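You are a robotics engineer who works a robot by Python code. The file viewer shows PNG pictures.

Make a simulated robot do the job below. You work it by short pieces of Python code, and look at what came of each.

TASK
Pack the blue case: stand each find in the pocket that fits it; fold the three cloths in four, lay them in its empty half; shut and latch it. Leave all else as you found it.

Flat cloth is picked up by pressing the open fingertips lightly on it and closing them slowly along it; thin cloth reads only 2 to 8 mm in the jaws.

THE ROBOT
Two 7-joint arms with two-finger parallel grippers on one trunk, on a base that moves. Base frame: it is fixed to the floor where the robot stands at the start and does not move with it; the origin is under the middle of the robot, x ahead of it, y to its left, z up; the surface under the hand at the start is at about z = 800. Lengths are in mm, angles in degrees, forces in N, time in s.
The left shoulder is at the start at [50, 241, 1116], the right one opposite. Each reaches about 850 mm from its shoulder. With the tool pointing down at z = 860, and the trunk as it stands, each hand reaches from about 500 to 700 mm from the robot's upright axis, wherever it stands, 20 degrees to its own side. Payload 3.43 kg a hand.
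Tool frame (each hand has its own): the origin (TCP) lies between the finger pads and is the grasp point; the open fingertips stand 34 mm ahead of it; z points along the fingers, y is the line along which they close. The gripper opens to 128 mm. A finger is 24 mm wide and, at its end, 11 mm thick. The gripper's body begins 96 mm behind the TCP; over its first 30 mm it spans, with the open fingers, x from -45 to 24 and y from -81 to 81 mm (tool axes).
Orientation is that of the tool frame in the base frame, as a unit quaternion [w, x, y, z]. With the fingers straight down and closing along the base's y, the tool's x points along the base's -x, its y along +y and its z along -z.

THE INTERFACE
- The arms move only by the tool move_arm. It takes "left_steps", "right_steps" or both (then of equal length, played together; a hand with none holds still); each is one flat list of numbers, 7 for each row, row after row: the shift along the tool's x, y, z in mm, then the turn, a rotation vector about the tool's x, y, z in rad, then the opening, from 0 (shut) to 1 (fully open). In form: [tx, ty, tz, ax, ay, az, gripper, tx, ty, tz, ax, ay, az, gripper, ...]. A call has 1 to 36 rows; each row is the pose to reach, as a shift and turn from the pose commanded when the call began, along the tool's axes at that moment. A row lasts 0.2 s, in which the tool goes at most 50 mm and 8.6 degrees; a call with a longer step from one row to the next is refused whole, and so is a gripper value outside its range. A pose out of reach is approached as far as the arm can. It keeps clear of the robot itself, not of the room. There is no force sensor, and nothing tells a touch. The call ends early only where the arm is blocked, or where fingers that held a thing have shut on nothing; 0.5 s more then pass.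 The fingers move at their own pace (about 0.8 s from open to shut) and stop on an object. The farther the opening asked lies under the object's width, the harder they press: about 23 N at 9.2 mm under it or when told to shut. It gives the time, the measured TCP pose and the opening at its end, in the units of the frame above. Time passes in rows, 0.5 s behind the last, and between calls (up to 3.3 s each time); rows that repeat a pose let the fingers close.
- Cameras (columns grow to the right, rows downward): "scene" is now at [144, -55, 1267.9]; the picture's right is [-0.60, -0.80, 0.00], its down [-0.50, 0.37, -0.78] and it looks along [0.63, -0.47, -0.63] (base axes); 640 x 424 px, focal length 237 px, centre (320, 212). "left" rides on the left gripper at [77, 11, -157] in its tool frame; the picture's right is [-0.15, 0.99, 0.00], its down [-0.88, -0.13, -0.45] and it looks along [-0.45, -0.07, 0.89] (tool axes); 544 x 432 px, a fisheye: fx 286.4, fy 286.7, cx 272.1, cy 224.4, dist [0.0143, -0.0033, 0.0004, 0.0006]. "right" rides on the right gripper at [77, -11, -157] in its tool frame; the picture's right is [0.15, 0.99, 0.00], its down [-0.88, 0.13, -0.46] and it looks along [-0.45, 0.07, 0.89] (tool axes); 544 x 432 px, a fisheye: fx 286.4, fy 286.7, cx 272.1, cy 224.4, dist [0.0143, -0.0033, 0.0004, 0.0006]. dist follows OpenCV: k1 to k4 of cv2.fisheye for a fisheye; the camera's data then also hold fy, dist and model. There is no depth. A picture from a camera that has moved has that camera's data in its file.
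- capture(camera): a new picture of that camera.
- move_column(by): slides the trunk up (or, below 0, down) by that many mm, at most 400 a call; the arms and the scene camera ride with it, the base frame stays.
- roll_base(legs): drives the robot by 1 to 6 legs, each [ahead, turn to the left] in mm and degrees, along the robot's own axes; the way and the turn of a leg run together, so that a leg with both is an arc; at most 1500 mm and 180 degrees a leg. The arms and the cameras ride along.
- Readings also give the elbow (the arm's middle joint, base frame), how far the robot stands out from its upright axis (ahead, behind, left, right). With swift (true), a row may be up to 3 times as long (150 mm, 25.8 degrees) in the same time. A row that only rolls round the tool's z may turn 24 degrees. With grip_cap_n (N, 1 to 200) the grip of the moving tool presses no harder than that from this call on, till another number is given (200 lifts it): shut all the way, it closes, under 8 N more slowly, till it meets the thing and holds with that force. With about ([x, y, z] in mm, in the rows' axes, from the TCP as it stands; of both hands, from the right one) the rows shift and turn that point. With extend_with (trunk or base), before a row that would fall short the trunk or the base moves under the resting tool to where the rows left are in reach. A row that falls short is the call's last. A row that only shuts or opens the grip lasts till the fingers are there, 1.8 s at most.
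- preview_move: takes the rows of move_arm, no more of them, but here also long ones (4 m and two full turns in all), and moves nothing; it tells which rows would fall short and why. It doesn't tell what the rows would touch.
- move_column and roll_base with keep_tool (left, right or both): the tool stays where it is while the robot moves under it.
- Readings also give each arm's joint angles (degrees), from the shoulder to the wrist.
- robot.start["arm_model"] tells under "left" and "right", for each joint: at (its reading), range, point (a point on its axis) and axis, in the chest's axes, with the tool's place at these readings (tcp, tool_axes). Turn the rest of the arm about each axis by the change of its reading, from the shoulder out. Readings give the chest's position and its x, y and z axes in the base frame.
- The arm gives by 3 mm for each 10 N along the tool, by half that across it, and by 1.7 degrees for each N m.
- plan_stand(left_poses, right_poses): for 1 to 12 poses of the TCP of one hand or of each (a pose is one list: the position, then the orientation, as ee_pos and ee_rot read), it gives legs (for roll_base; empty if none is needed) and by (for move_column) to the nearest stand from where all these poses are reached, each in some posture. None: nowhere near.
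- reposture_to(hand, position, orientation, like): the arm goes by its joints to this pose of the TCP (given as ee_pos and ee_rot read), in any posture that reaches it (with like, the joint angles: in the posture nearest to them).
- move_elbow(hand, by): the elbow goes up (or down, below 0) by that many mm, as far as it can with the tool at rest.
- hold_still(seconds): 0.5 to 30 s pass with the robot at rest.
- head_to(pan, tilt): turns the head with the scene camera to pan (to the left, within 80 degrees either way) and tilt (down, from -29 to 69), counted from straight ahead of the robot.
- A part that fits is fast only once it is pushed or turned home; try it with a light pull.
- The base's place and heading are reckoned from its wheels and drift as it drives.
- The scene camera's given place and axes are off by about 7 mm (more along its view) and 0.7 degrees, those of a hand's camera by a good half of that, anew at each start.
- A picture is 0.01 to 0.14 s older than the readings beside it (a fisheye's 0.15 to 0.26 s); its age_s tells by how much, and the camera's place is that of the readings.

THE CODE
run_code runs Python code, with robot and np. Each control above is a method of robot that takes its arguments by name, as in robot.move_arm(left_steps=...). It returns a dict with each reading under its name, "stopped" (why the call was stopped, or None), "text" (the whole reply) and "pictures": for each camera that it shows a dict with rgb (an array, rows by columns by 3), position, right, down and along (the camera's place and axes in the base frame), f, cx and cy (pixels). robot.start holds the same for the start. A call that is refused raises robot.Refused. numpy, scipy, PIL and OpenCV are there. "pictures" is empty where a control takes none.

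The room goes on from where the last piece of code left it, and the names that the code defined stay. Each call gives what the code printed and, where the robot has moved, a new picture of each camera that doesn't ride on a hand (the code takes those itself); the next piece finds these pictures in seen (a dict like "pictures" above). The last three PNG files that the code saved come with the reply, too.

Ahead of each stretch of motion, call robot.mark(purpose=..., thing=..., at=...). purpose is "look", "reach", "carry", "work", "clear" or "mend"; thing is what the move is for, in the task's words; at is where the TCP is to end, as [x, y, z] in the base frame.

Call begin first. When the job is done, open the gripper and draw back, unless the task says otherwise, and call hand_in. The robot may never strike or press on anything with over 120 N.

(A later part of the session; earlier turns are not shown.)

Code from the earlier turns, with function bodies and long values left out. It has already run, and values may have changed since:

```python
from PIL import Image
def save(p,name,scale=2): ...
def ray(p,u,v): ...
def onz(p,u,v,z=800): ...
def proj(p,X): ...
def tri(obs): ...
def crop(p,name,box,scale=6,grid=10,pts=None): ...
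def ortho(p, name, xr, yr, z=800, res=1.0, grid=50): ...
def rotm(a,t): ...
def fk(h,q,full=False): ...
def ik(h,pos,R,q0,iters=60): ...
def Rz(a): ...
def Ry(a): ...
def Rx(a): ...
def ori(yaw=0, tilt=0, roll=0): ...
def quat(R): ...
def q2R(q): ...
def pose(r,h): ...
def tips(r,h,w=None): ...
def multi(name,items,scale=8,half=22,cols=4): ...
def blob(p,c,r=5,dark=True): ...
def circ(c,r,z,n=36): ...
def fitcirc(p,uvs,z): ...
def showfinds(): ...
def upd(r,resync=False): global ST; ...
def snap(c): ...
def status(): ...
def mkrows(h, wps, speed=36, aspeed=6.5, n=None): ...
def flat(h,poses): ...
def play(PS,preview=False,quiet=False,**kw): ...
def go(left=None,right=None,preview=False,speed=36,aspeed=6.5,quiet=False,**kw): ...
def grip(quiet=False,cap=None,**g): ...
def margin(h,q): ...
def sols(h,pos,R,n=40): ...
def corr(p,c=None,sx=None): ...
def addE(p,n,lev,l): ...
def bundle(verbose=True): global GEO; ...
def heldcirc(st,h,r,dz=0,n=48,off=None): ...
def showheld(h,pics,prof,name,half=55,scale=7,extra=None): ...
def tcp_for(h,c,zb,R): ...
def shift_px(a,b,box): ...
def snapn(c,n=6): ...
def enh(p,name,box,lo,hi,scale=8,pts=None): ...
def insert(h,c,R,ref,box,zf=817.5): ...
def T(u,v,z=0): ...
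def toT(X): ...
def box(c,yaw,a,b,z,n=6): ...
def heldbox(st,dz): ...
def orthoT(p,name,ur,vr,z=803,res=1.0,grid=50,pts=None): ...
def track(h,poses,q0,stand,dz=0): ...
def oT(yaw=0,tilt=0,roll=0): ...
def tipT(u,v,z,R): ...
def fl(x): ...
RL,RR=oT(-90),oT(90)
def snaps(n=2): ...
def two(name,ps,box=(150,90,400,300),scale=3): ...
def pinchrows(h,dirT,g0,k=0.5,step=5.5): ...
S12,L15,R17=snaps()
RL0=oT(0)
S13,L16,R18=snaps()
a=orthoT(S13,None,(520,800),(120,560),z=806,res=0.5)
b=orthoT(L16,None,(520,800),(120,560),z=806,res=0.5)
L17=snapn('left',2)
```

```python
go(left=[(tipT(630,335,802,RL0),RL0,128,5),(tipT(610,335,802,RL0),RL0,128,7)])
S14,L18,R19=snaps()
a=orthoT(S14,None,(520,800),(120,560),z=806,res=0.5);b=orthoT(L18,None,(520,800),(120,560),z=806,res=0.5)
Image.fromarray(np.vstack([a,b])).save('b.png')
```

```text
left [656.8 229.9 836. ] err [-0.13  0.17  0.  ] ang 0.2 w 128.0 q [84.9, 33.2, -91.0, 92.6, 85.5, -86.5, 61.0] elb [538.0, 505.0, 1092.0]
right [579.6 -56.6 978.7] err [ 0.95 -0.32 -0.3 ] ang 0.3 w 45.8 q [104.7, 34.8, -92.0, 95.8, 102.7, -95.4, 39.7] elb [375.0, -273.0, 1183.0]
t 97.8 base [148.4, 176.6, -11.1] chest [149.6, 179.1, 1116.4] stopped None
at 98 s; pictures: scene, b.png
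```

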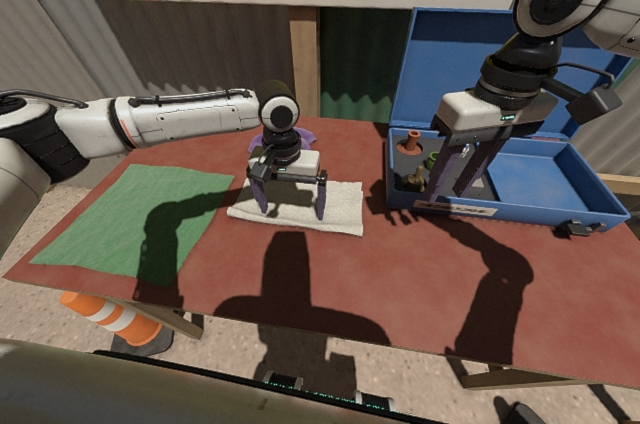

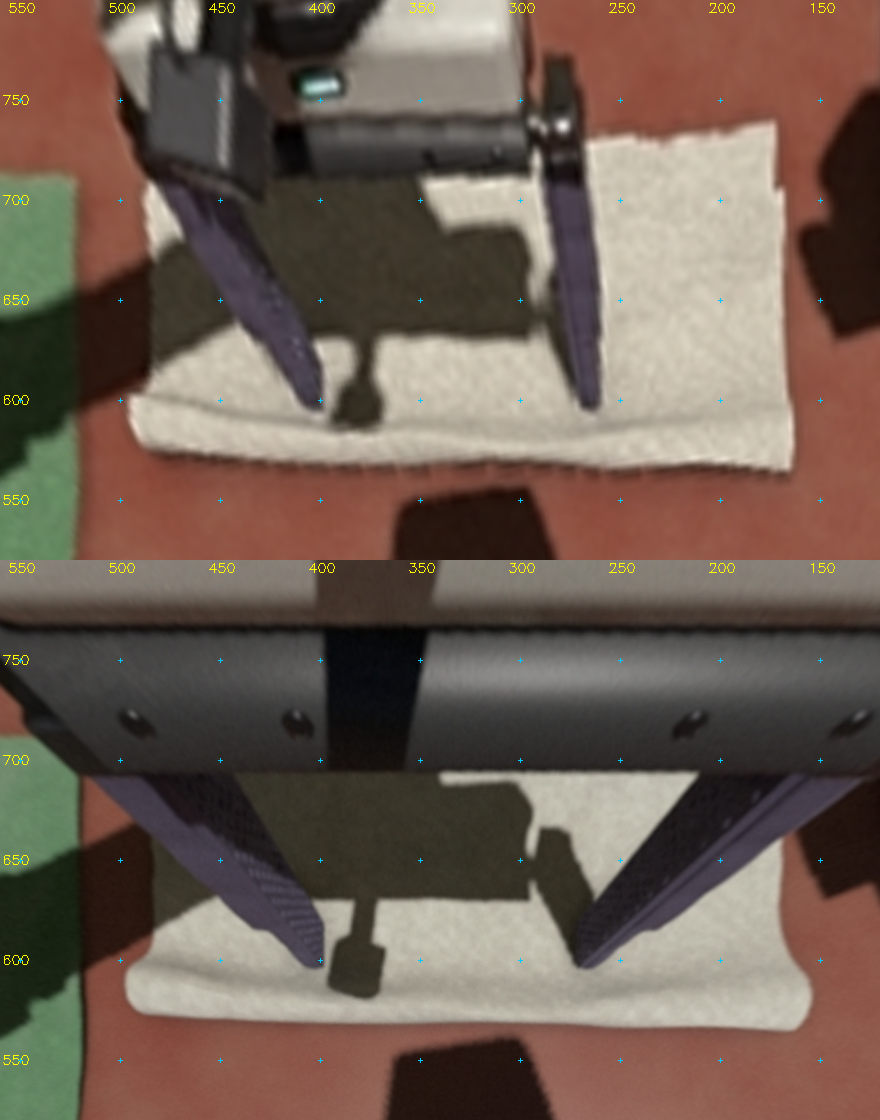

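```python
go(left=[(tipT(582,335,801.7,RL0),RL0,128,7)])
S14,L18,R19=snaps()
a=orthoT(S14,None,(500,780),(120,560),z=803,res=0.5);b=orthoT(L18,None,(500,780),(120,560),z=803,res=0.5)
Image.fromarray(np.vstack([a,b])).save('b.png')
```

```text
left [629.2 234.4 835.8] err [-0.11  0.05  0.1 ] ang 0.2 w 128.0 q [85.9, 35.7, -92.6, 99.8, 85.8, -85.7, 65.7] elb [534.0, 518.0, 1096.0]
right [579.5 -56.6 978.8] err [ 0.85 -0.32 -0.2 ] ang 0.3 w 45.8 q [104.8, 34.7, -91.9, 95.7, 102.8, -95.5, 39.7] elb [375.0, -273.0, 1183.0]
t 99.2 base [148.4, 176.6, -11.1] chest [149.6, 179.1, 1115.7] stopped None
at 99 s; pictures: scene, b.png
```

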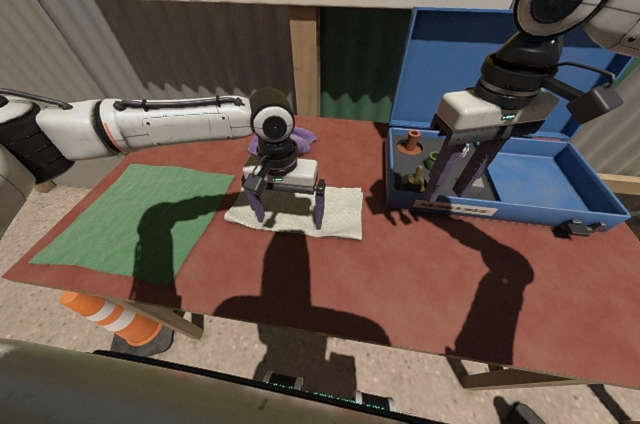

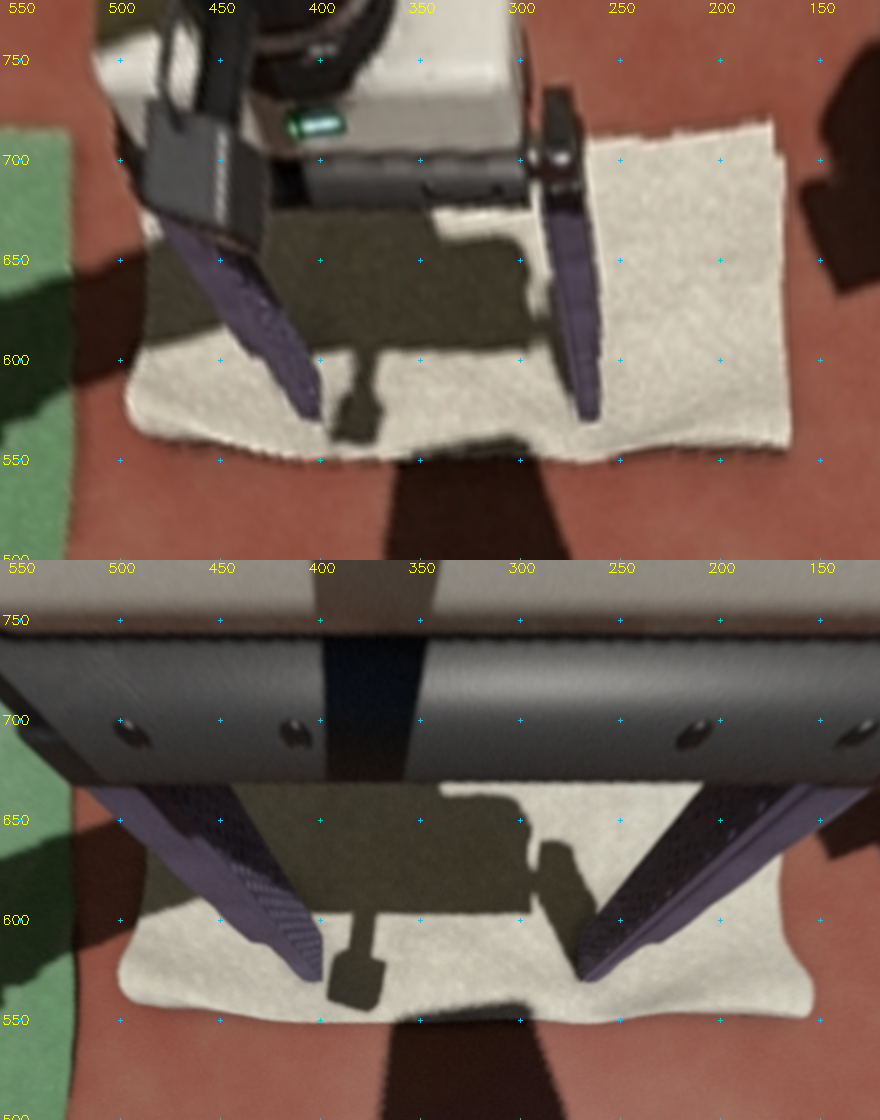

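```python
robot.mark(purpose='reach',thing='white cloth, left short edge',at=fl(tipT(640,465,802,RL0)))
go(left=[(tipT(584,337,835,RL0),RL0,120,15),(tipT(620,430,865,RL0),RL0,60),(tipT(640,470,850,RL0),RL0,52)])
S15,L19,R20=snaps()
a=orthoT(S15,None,(500,780),(120,560),z=803,res=0.5);b=orthoT(L19,None,(500,780),(120,560),z=803,res=0.5)
Image.fromarray(np.vstack([a,b])).save('b.png');save(L19,'a.png')
```

```text
left [708.8 358.  883.7] err [ 0.    0.08 -0.3 ] ang 0.3 w 52.2 q [89.6, 48.1, -88.8, 87.8, 89.8, -90.8, 40.9] elb [504.0, 578.0, 1115.0]
right [579.4 -56.7 978.7] err [ 0.75 -0.42 -0.3 ] ang 0.3 w 45.8 q [104.7, 34.8, -92.0, 95.8, 102.7, -95.4, 39.7] elb [375.0, -274.0, 1184.0]
t 101.0 base [148.4, 176.6, -11.1] chest [149.6, 179.0, 1116.7] stopped None
at 101 s; pictures: scene, b.png, a.png
```

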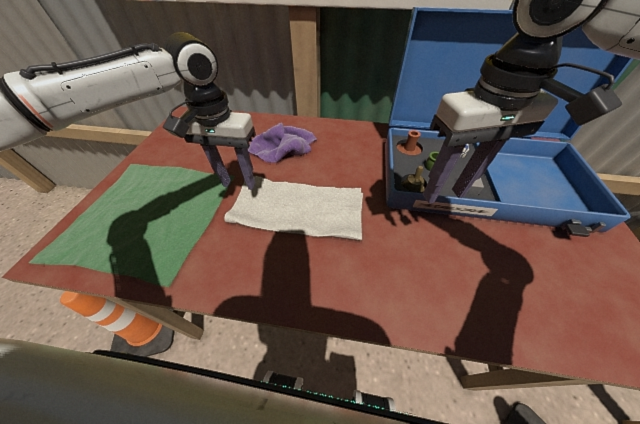

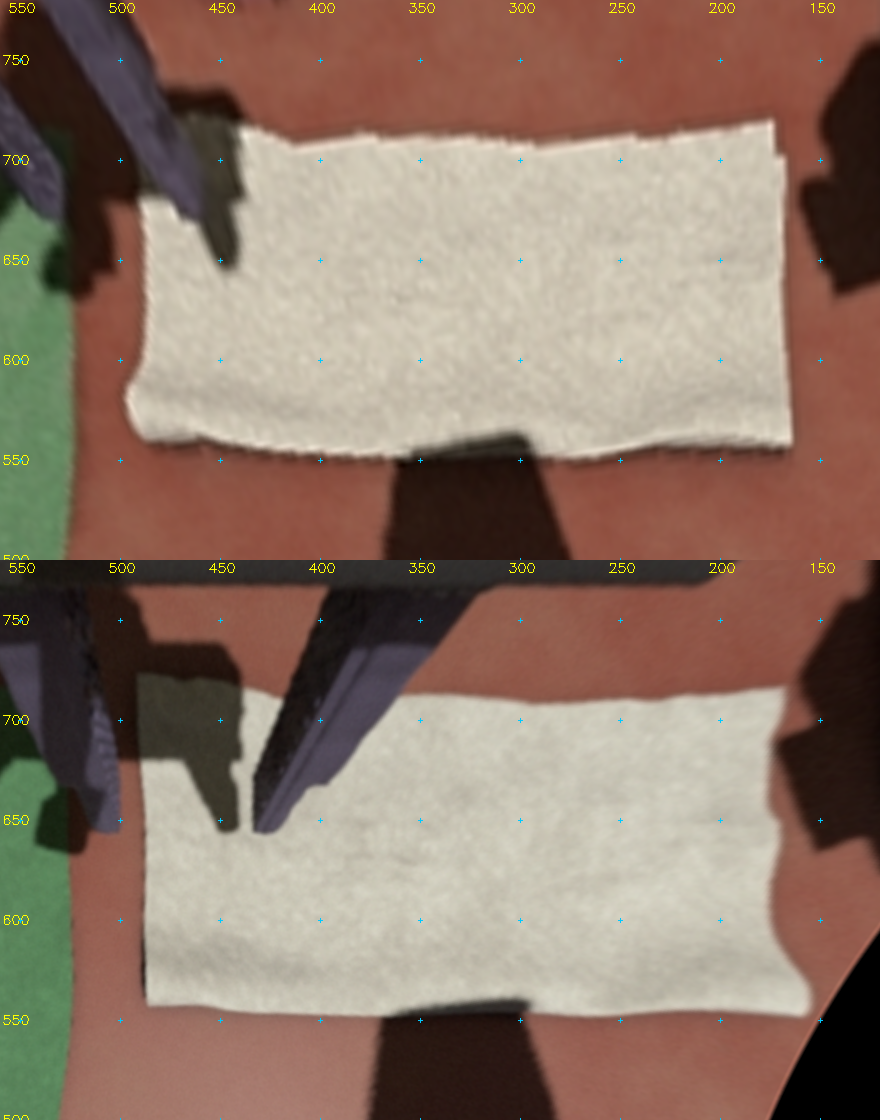

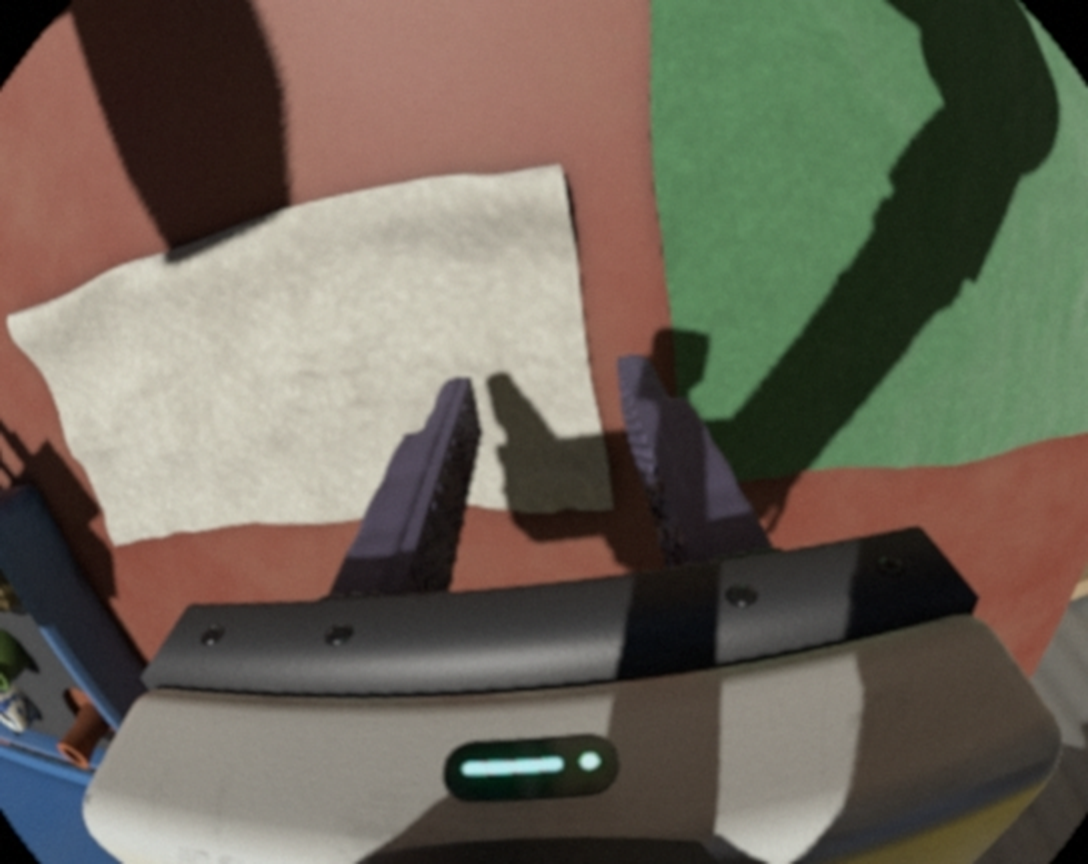

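```python
go(left=[(tipT(640,466,812,RL0),RL0,48,15),(tipT(640,466,799.7,RL0),RL0,48,6)])
robot.mark(purpose='work',thing='white cloth: second fold',at=fl(tipT(637,222,822,RL0)))
play({'left':pinchrows('left',(0,-1),48)})
L20=snapn('left',2)
go(left=[(tipT(640,440,825,RL0),RL0,0,12),(tipT(640,415,862,RL0),RL0,0,15)])
S16,L21,R21=snaps();two('a.png',[L20,L21],box=(100,60,440,310),scale=2.3);crop(S16,'c.png',(190,130,400,260),scale=7,grid=20);save(R21,'b.png')
```

```text
left [708.1 354.2 835.4] err [-0.03  0.22  1.7 ] ang 0.3 w 48.0 q [84.4, 47.3, -90.0, 87.2, 86.6, -85.7, 41.7] elb [505.0, 574.0, 1095.0]
right [579.4 -56.5 978.9] err [ 0.75 -0.22 -0.1 ] ang 0.3 w 45.8 q [104.7, 34.8, -92.0, 95.8, 102.7, -95.4, 39.7] elb [375.0, -273.0, 1184.0]
t 102.1 base [148.4, 176.6, -11.1] chest [149.4, 179.1, 1116.8] stopped None
left [704.8 333.3 835.5] err [0.3  1.02 1.8 ] ang 0.3 w 9.8 q [85.3, 44.8, -91.3, 87.4, 86.9, -85.2, 44.1] elb [512.0, 563.0, 1097.0]
right [579.3 -56.5 978.8] err [ 0.65 -0.22 -0.2 ] ang 0.3 w 45.8 q [104.7, 34.8, -92.0, 95.8, 102.7, -95.4, 39.7] elb [375.0, -273.0, 1184.0]
t 104.7 base [148.4, 176.6, -11.1] chest [149.3, 179.1, 1117.0] stopped None
left [699.6 303.6 896.3] err [-0.12 -0.08  0.3 ] ang 0.4 w 9.6 q [90.4, 41.3, -87.8, 87.7, 90.4, -92.5, 47.7] elb [522.0, 546.0, 1119.0]
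right [579.6 -56.5 978.8] err [ 0.95 -0.22 -0.2 ] ang 0.3 w 45.8 q [104.7, 34.7, -92.0, 95.8, 102.7, -95.4, 39.7] elb [375.0, -273.0, 1184.0]
t 106.5 base [148.4, 176.6, -11.1] chest [149.6, 179.1, 1116.9] stopped None
at 107 s; pictures: scene, a.png, c.png, b.png
```

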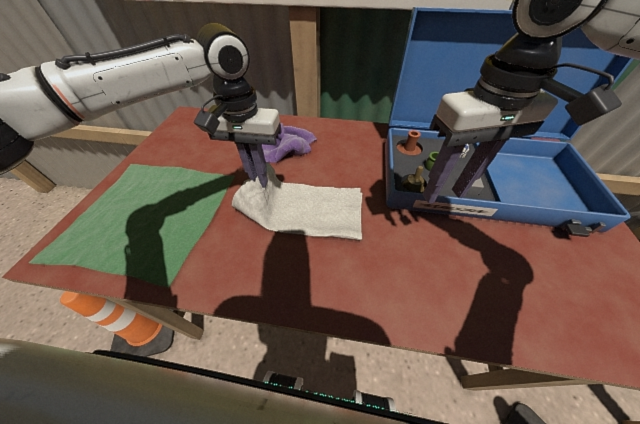

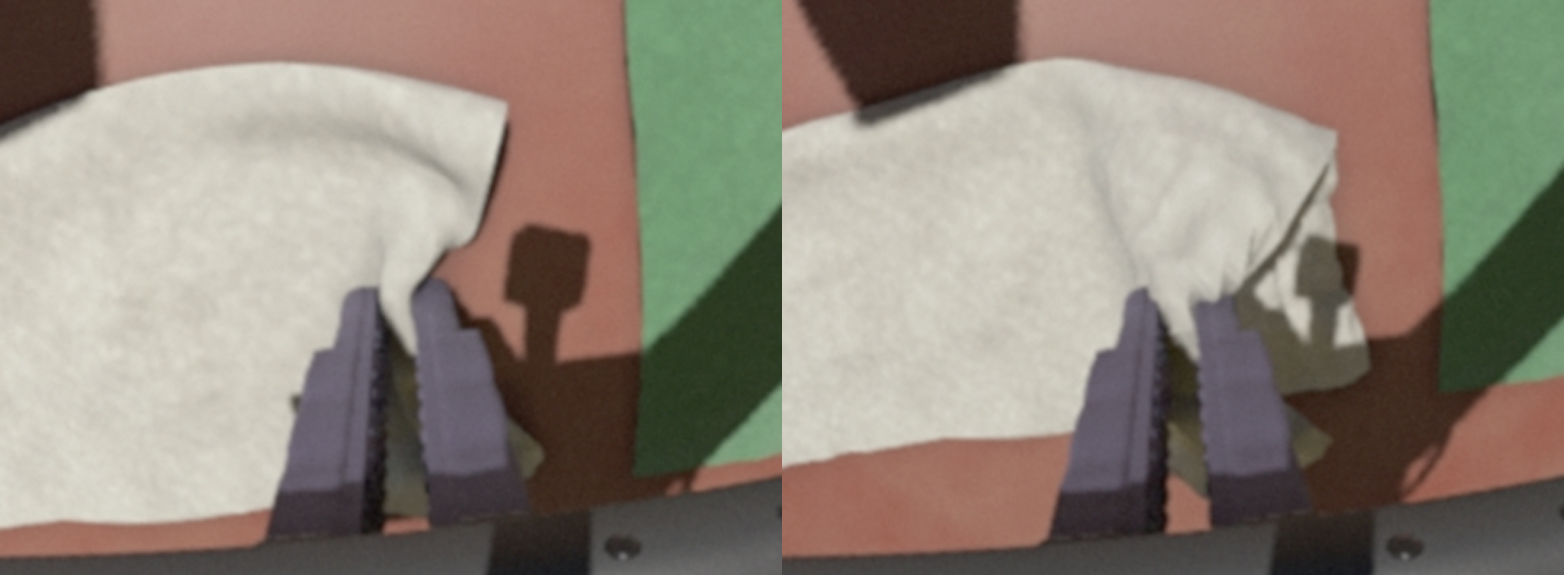

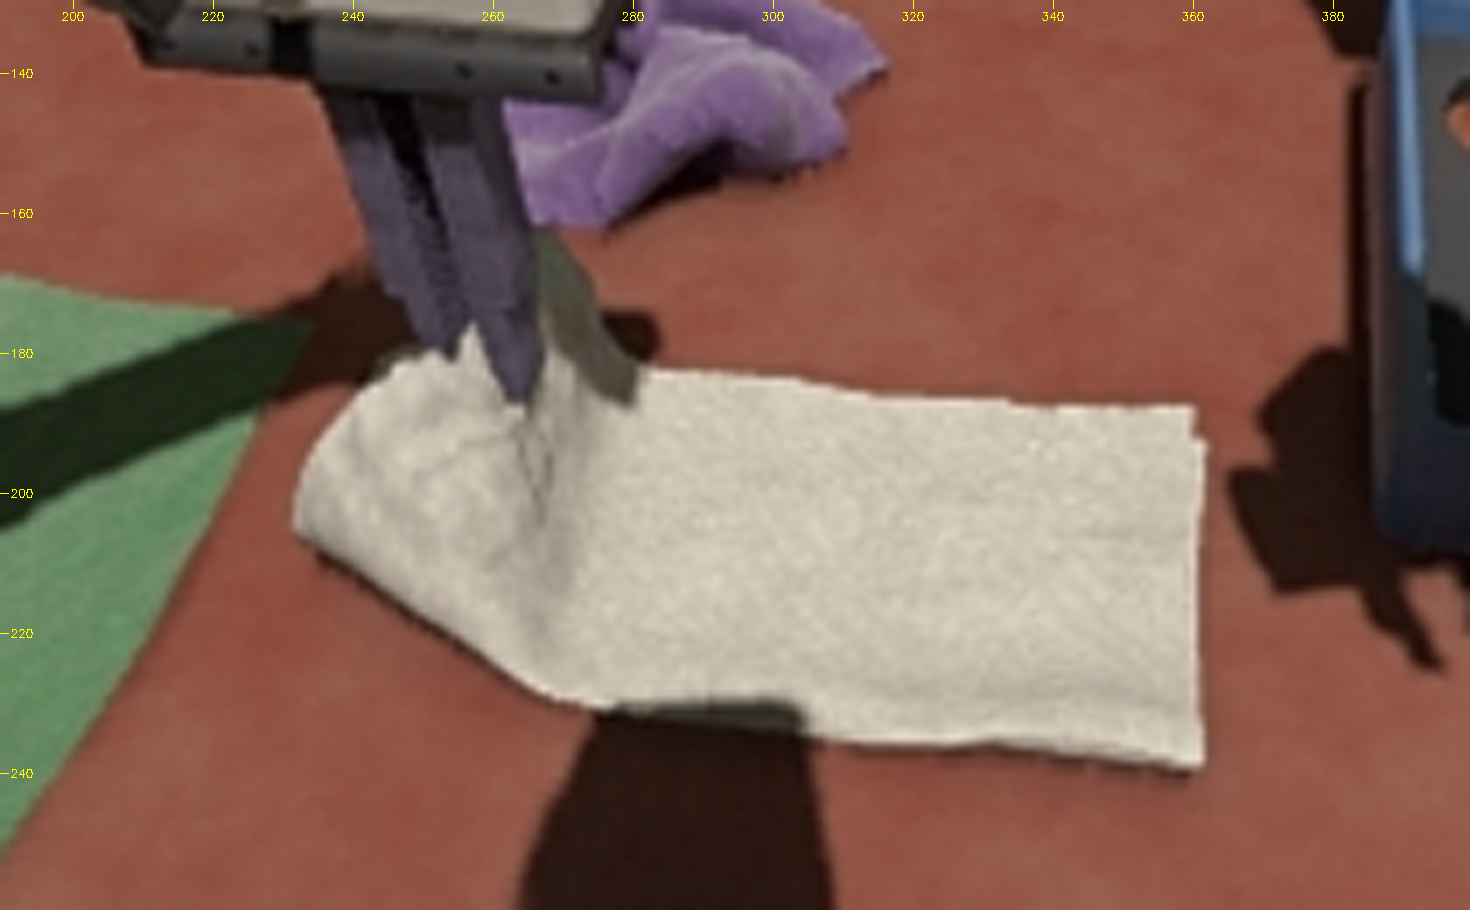

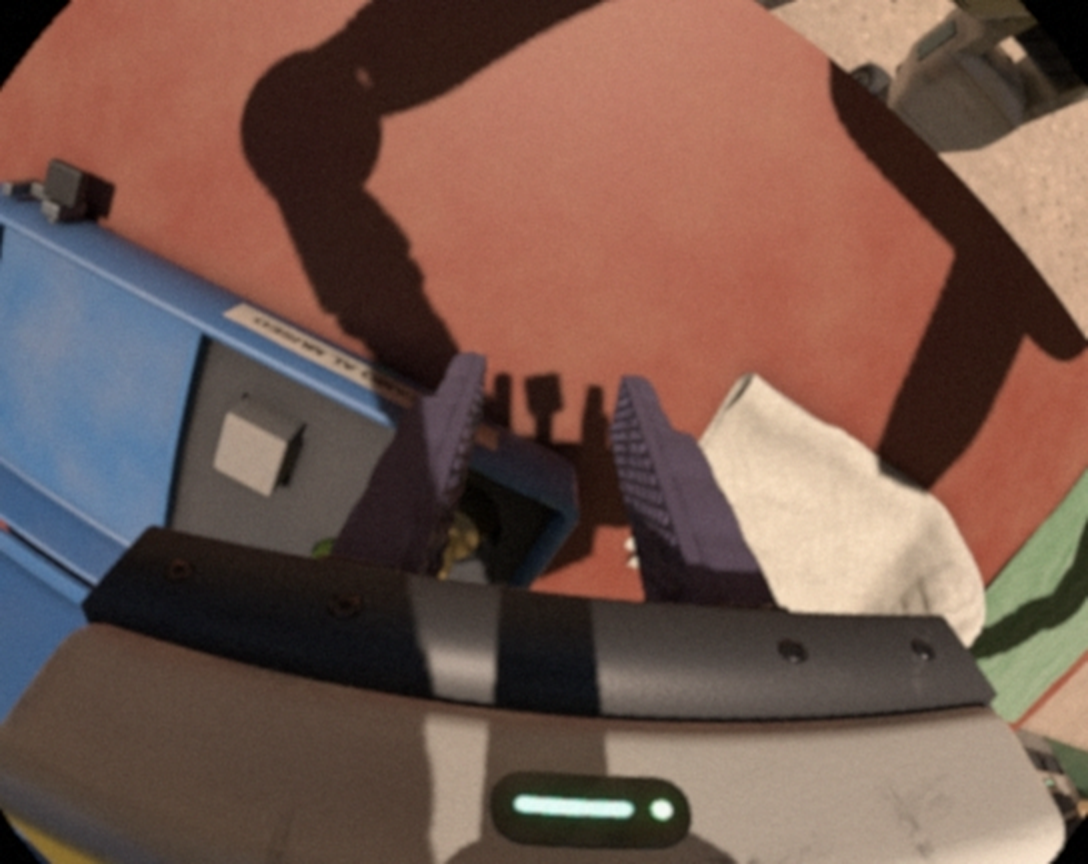

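```python
L20['stand']=2
a=orthoT(L20,None,(530,780),(330,560),z=803,res=0.35,grid=20);b=orthoT(L21,None,(530,780),(330,560),z=803,res=0.35,grid=20)
Image.fromarray((255*(np.hstack([a,b])/255.)**0.7).astype(np.uint8)).save('b.png')
two('a.png',[L20,L21],box=(220,90,370,290),scale=5)
```

```text
at 107 s; pictures: b.png, a.png
```

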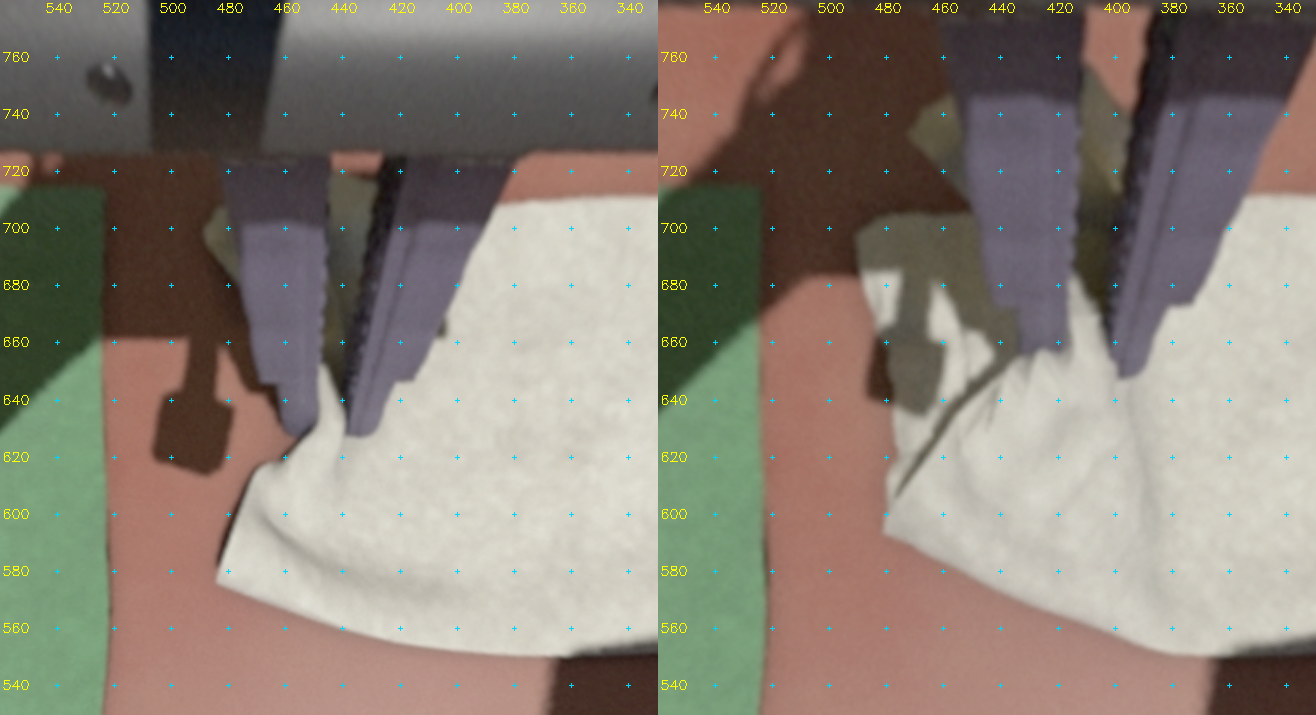

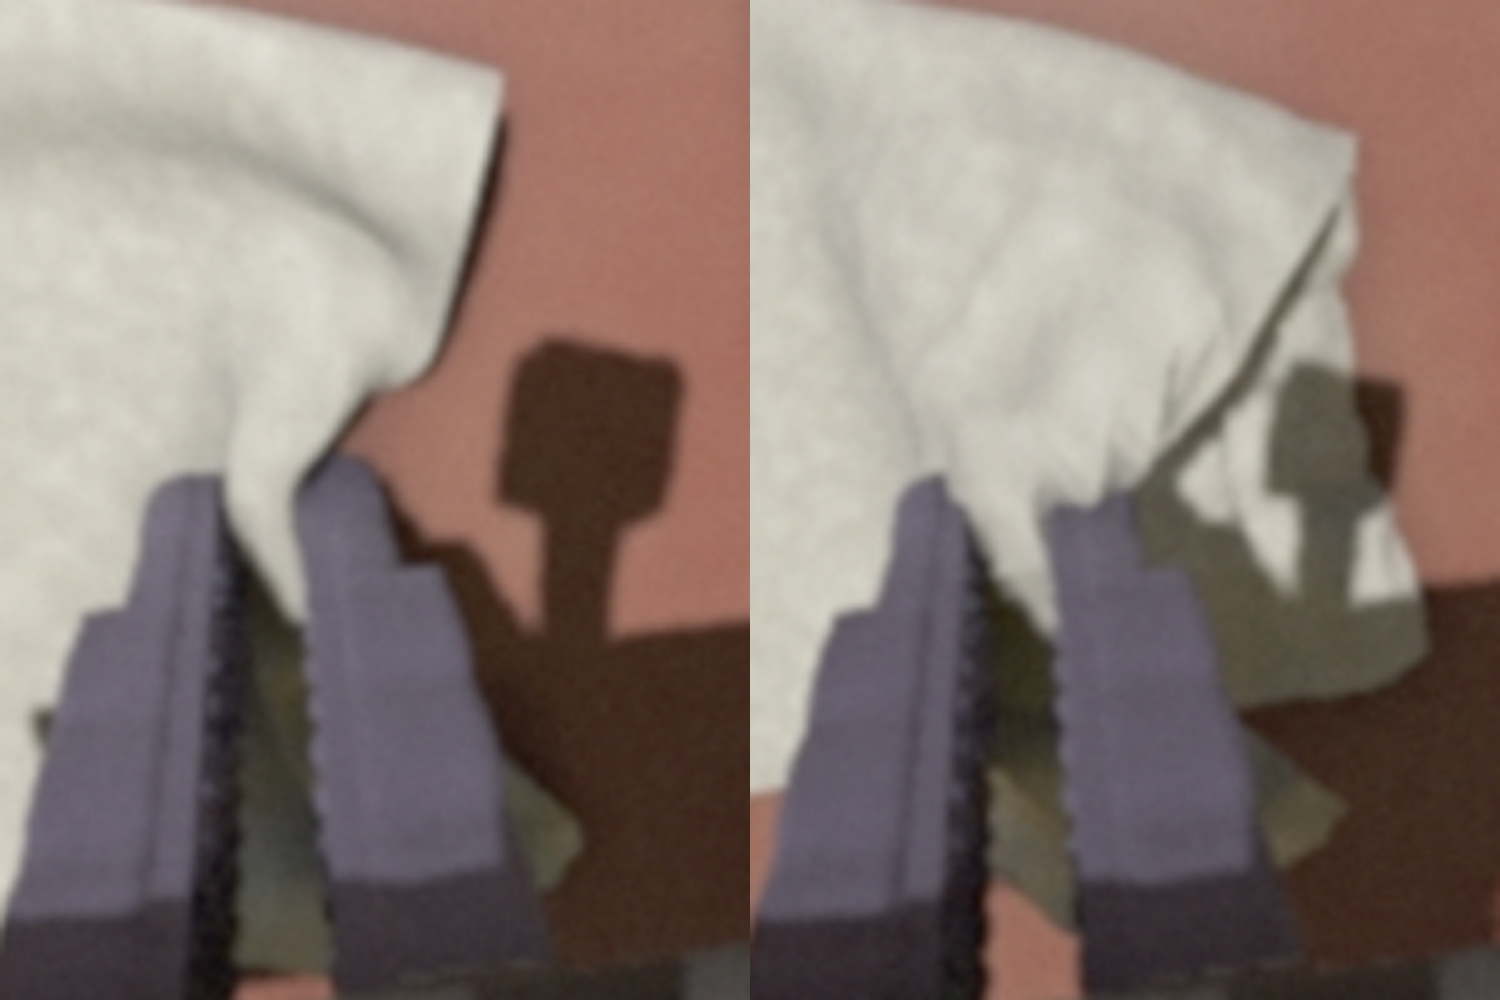

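```python
robot.mark(purpose='mend',thing='white cloth: lay the top layer back',at=fl(tipT(640,480,835,RL0)))
go(left=[(tipT(637,442,832,RL0),RL0,0,14),(tipT(635,456,810,RL0),RL0,0,10)],quiet=True)
go(left=[(tipT(635,466,810,RL0),RL0,22,5),(tipT(635,478,812,RL0),RL0,48,7),(tipT(637,465,842,RL0),RL0,80,12)])
S16,L21,R21=snaps()
a=orthoT(S16,None,(500,780),(120,560),z=803,res=0.5);b=orthoT(L21,None,(500,780),(120,560),z=803,res=0.5)
Image.fromarray((255*(np.vstack([a,b])/255.)**0.8).astype(np.uint8)).save('b.png')
```

```text
left [704.8 353.3 876.3] err [-0.21 -0.19  0.3 ] ang 0.4 w 80.0 q [88.8, 48.0, -88.9, 88.8, 89.4, -90.1, 42.0] elb [504.0, 577.0, 1112.0]
right [579.5 -56.6 978.7] err [ 0.85 -0.32 -0.3 ] ang 0.3 w 45.8 q [104.7, 34.7, -92.0, 95.8, 102.8, -95.4, 39.7] elb [375.0, -273.0, 1183.0]
t 109.9 base [148.4, 176.6, -11.1] chest [149.6, 179.1, 1116.2] stopped None
at 110 s; pictures: scene, b.png
```

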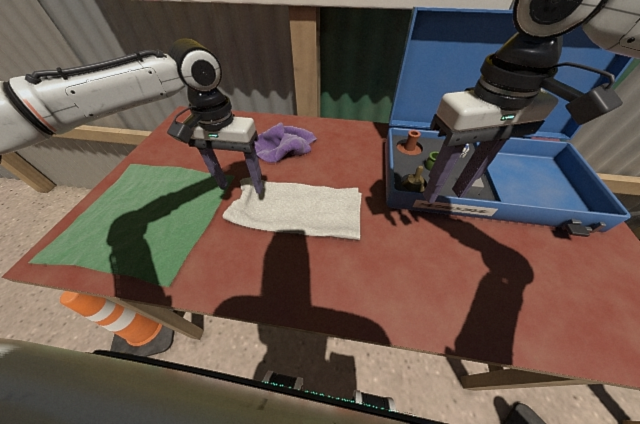

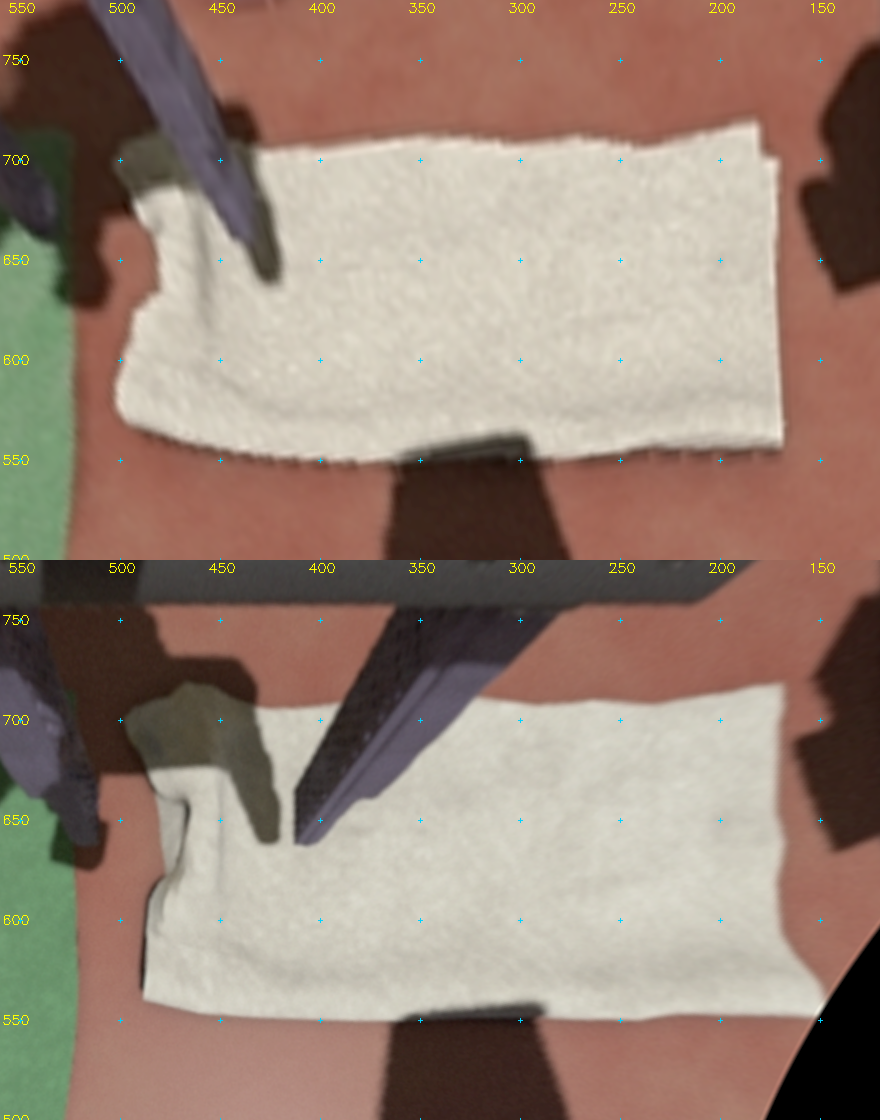

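```python
robot.mark(purpose='work',thing='white cloth: second fold',at=fl(tipT(637,222,822,RL0)))
go(left=[(tipT(643,436,822,RL0),RL0,76,15),(tipT(643,435,798.7,RL0),RL0,76,7)])
play({'left':pinchrows('left',(0,-1),76,step=7)})
L20=snapn('left',2);L20['stand']=2
go(left=[(tipT(642,399,822,RL0),RL0,0,12),(tipT(641,392,845,RL0),RL0,0,15)])
S16,L21,R21=snaps();two('a.png',[L20,L21],box=(180,80,400,300),scale=3.6);crop(S16,'c.png',(190,130,400,260),scale=7,grid=20)
```

```text
left [706.  323.  835.4] err [0.02 0.09 2.7 ] ang 0.3 w 76.0 q [85.4, 43.2, -91.5, 86.5, 87.1, -85.2, 44.7] elb [517.0, 555.0, 1097.0]
right [579.1 -56.5 979.1] err [ 0.45 -0.22  0.1 ] ang 0.3 w 45.8 q [104.7, 34.7, -92.0, 95.8, 102.7, -95.4, 39.7] elb [375.0, -273.0, 1184.0]
t 111.4 base [148.4, 176.6, -11.0] chest [149.0, 179.1, 1116.7] stopped None
left [700.9 287.7 835.5] err [0.86 0.3  2.8 ] ang 0.3 w 3.2 q [85.1, 38.6, -90.9, 85.9, 86.5, -85.7, 49.1] elb [527.0, 533.0, 1094.0]
right [579.2 -56.5 978.9] err [ 0.55 -0.22 -0.1 ] ang 0.3 w 45.8 q [104.7, 34.7, -92.0, 95.8, 102.7, -95.4, 39.7] elb [375.0, -273.0, 1183.0]
t 114.0 base [148.4, 176.6, -11.1] chest [149.2, 179.1, 1116.5] stopped None
left [697.2 280.7 879.7] err [ 0.29 -0.13  0.7 ] ang 0.4 w 3.2 q [88.7, 38.2, -88.2, 87.0, 89.2, -90.8, 50.4] elb [529.0, 531.0, 1111.0]
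right [579.6 -56.6 978.8] err [ 0.95 -0.32 -0.2 ] ang 0.3 w 45.8 q [104.7, 34.7, -92.0, 95.8, 102.7, -95.4, 39.7] elb [375.0, -273.0, 1184.0]
t 115.2 base [148.4, 176.6, -11.1] chest [149.6, 179.1, 1116.5] stopped None
at 115 s; pictures: scene, a.png, c.png
```

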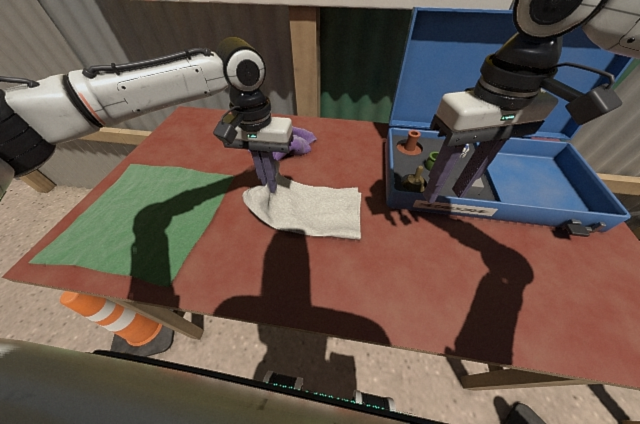

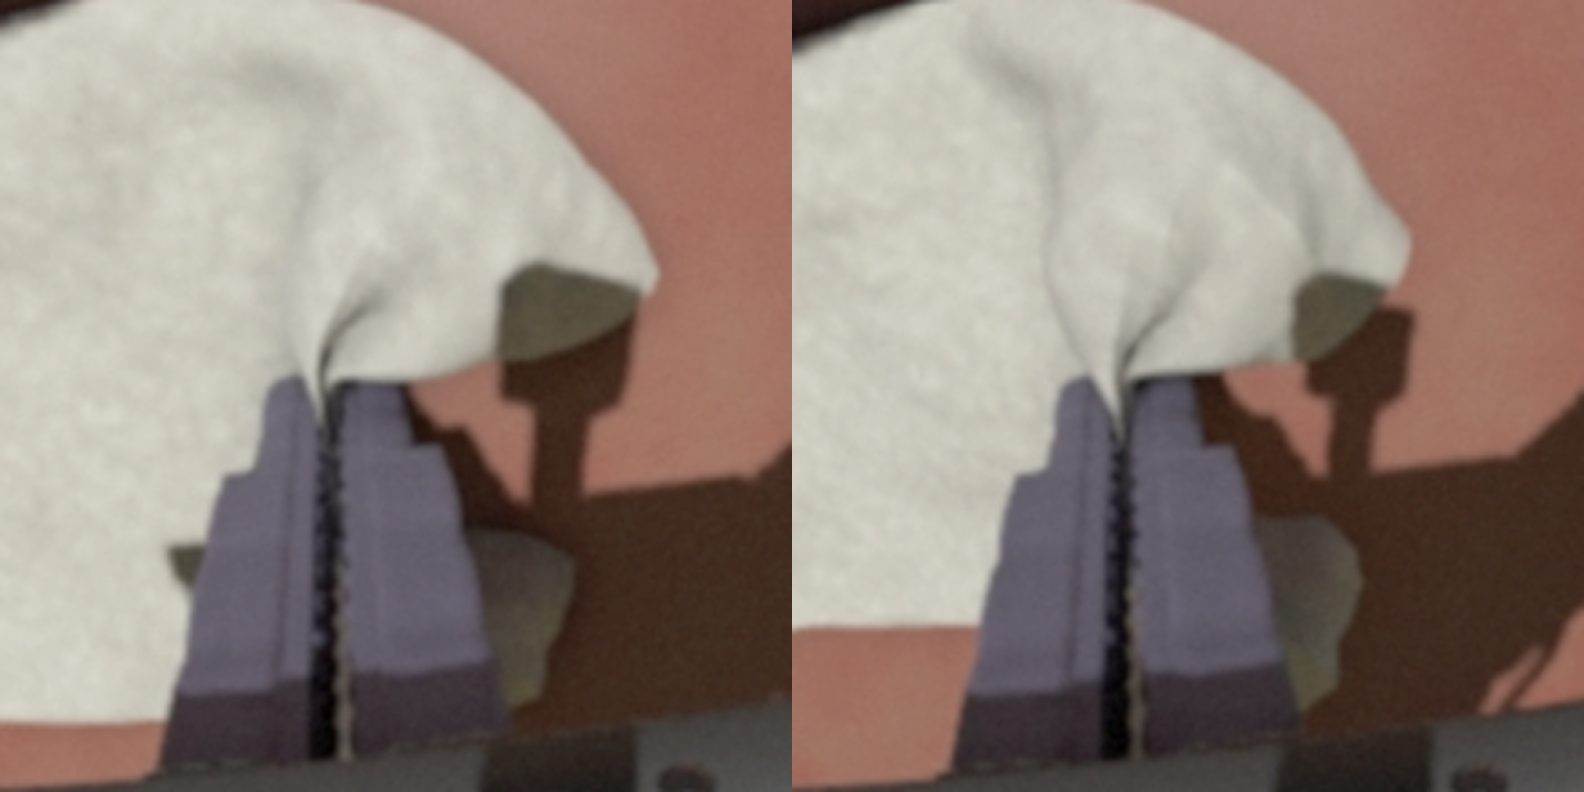

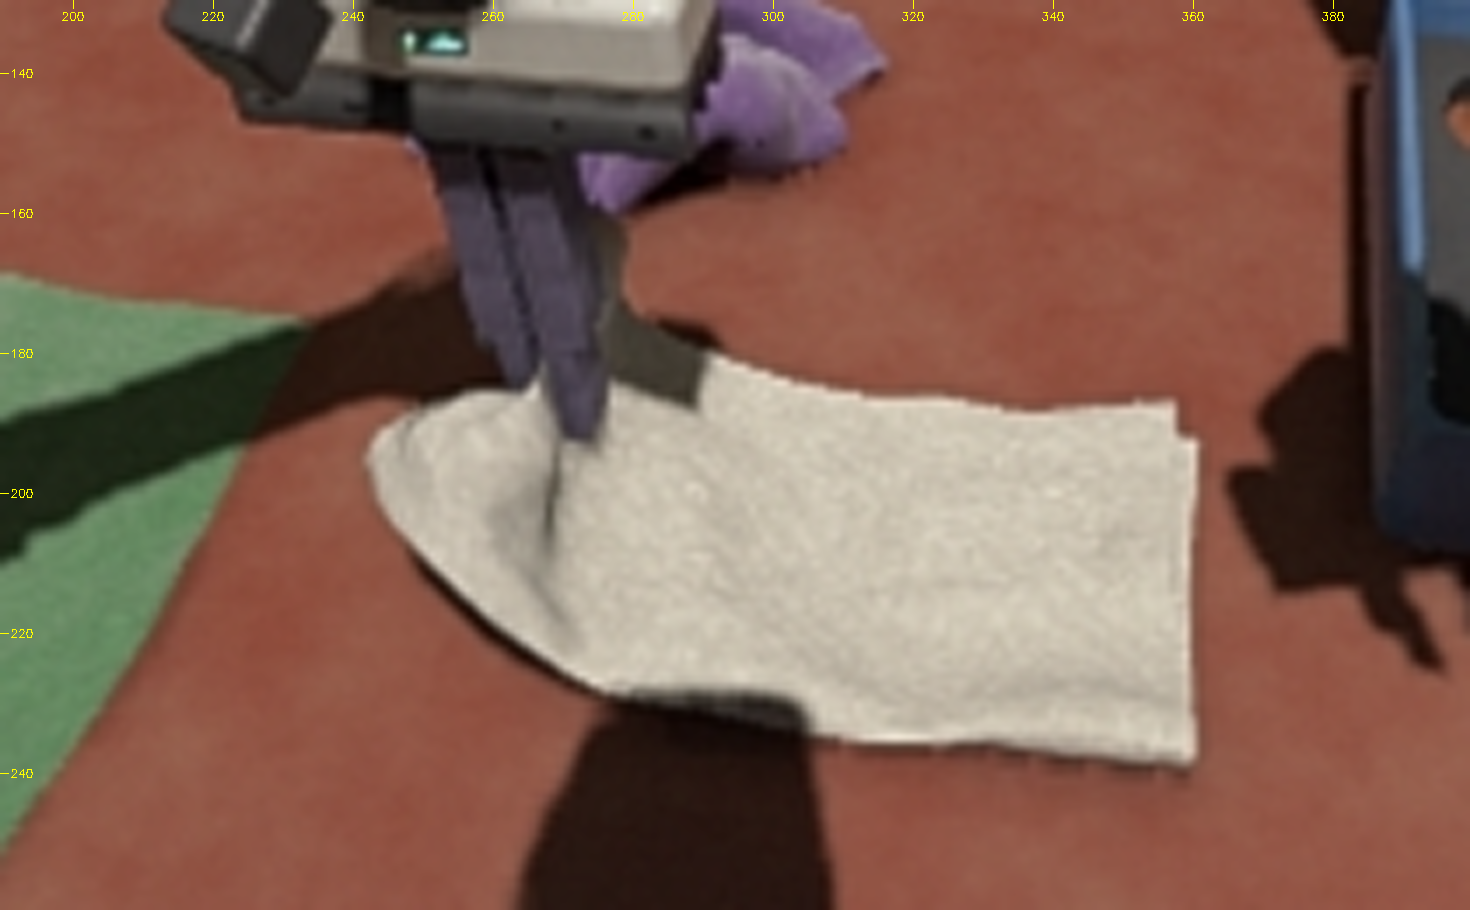

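```python
go(left=[(tipT(635,400,920,RL0),RL0,0,22),(tipT(620,425,1045,RL0),RL0,0,22)])
S16,L21,R21=snaps();save(L21,'a.png');crop(S16,'c.png',(170,30,400,260),scale=5,grid=20);save(R21,'b.png')
```

```text
left [ 681.9  316.5 1079.2] err [ 0.26 -0.34  0.2 ] ang 0.4 w 3.2 q [115.2, 39.3, -91.8, 81.2, 107.8, -106.7, 45.9] elb [504.0, 541.0, 1223.0]
right [579.6 -56.5 978.7] err [ 0.95 -0.22 -0.3 ] ang 0.3 w 45.8 q [104.8, 34.7, -92.0, 95.8, 102.8, -95.4, 39.7] elb [375.0, -273.0, 1183.0]
t 117.8 base [148.4, 176.6, -11.1] chest [149.7, 179.1, 1116.1] stopped None
at 118 s; pictures: scene, a.png, c.png, b.png
```

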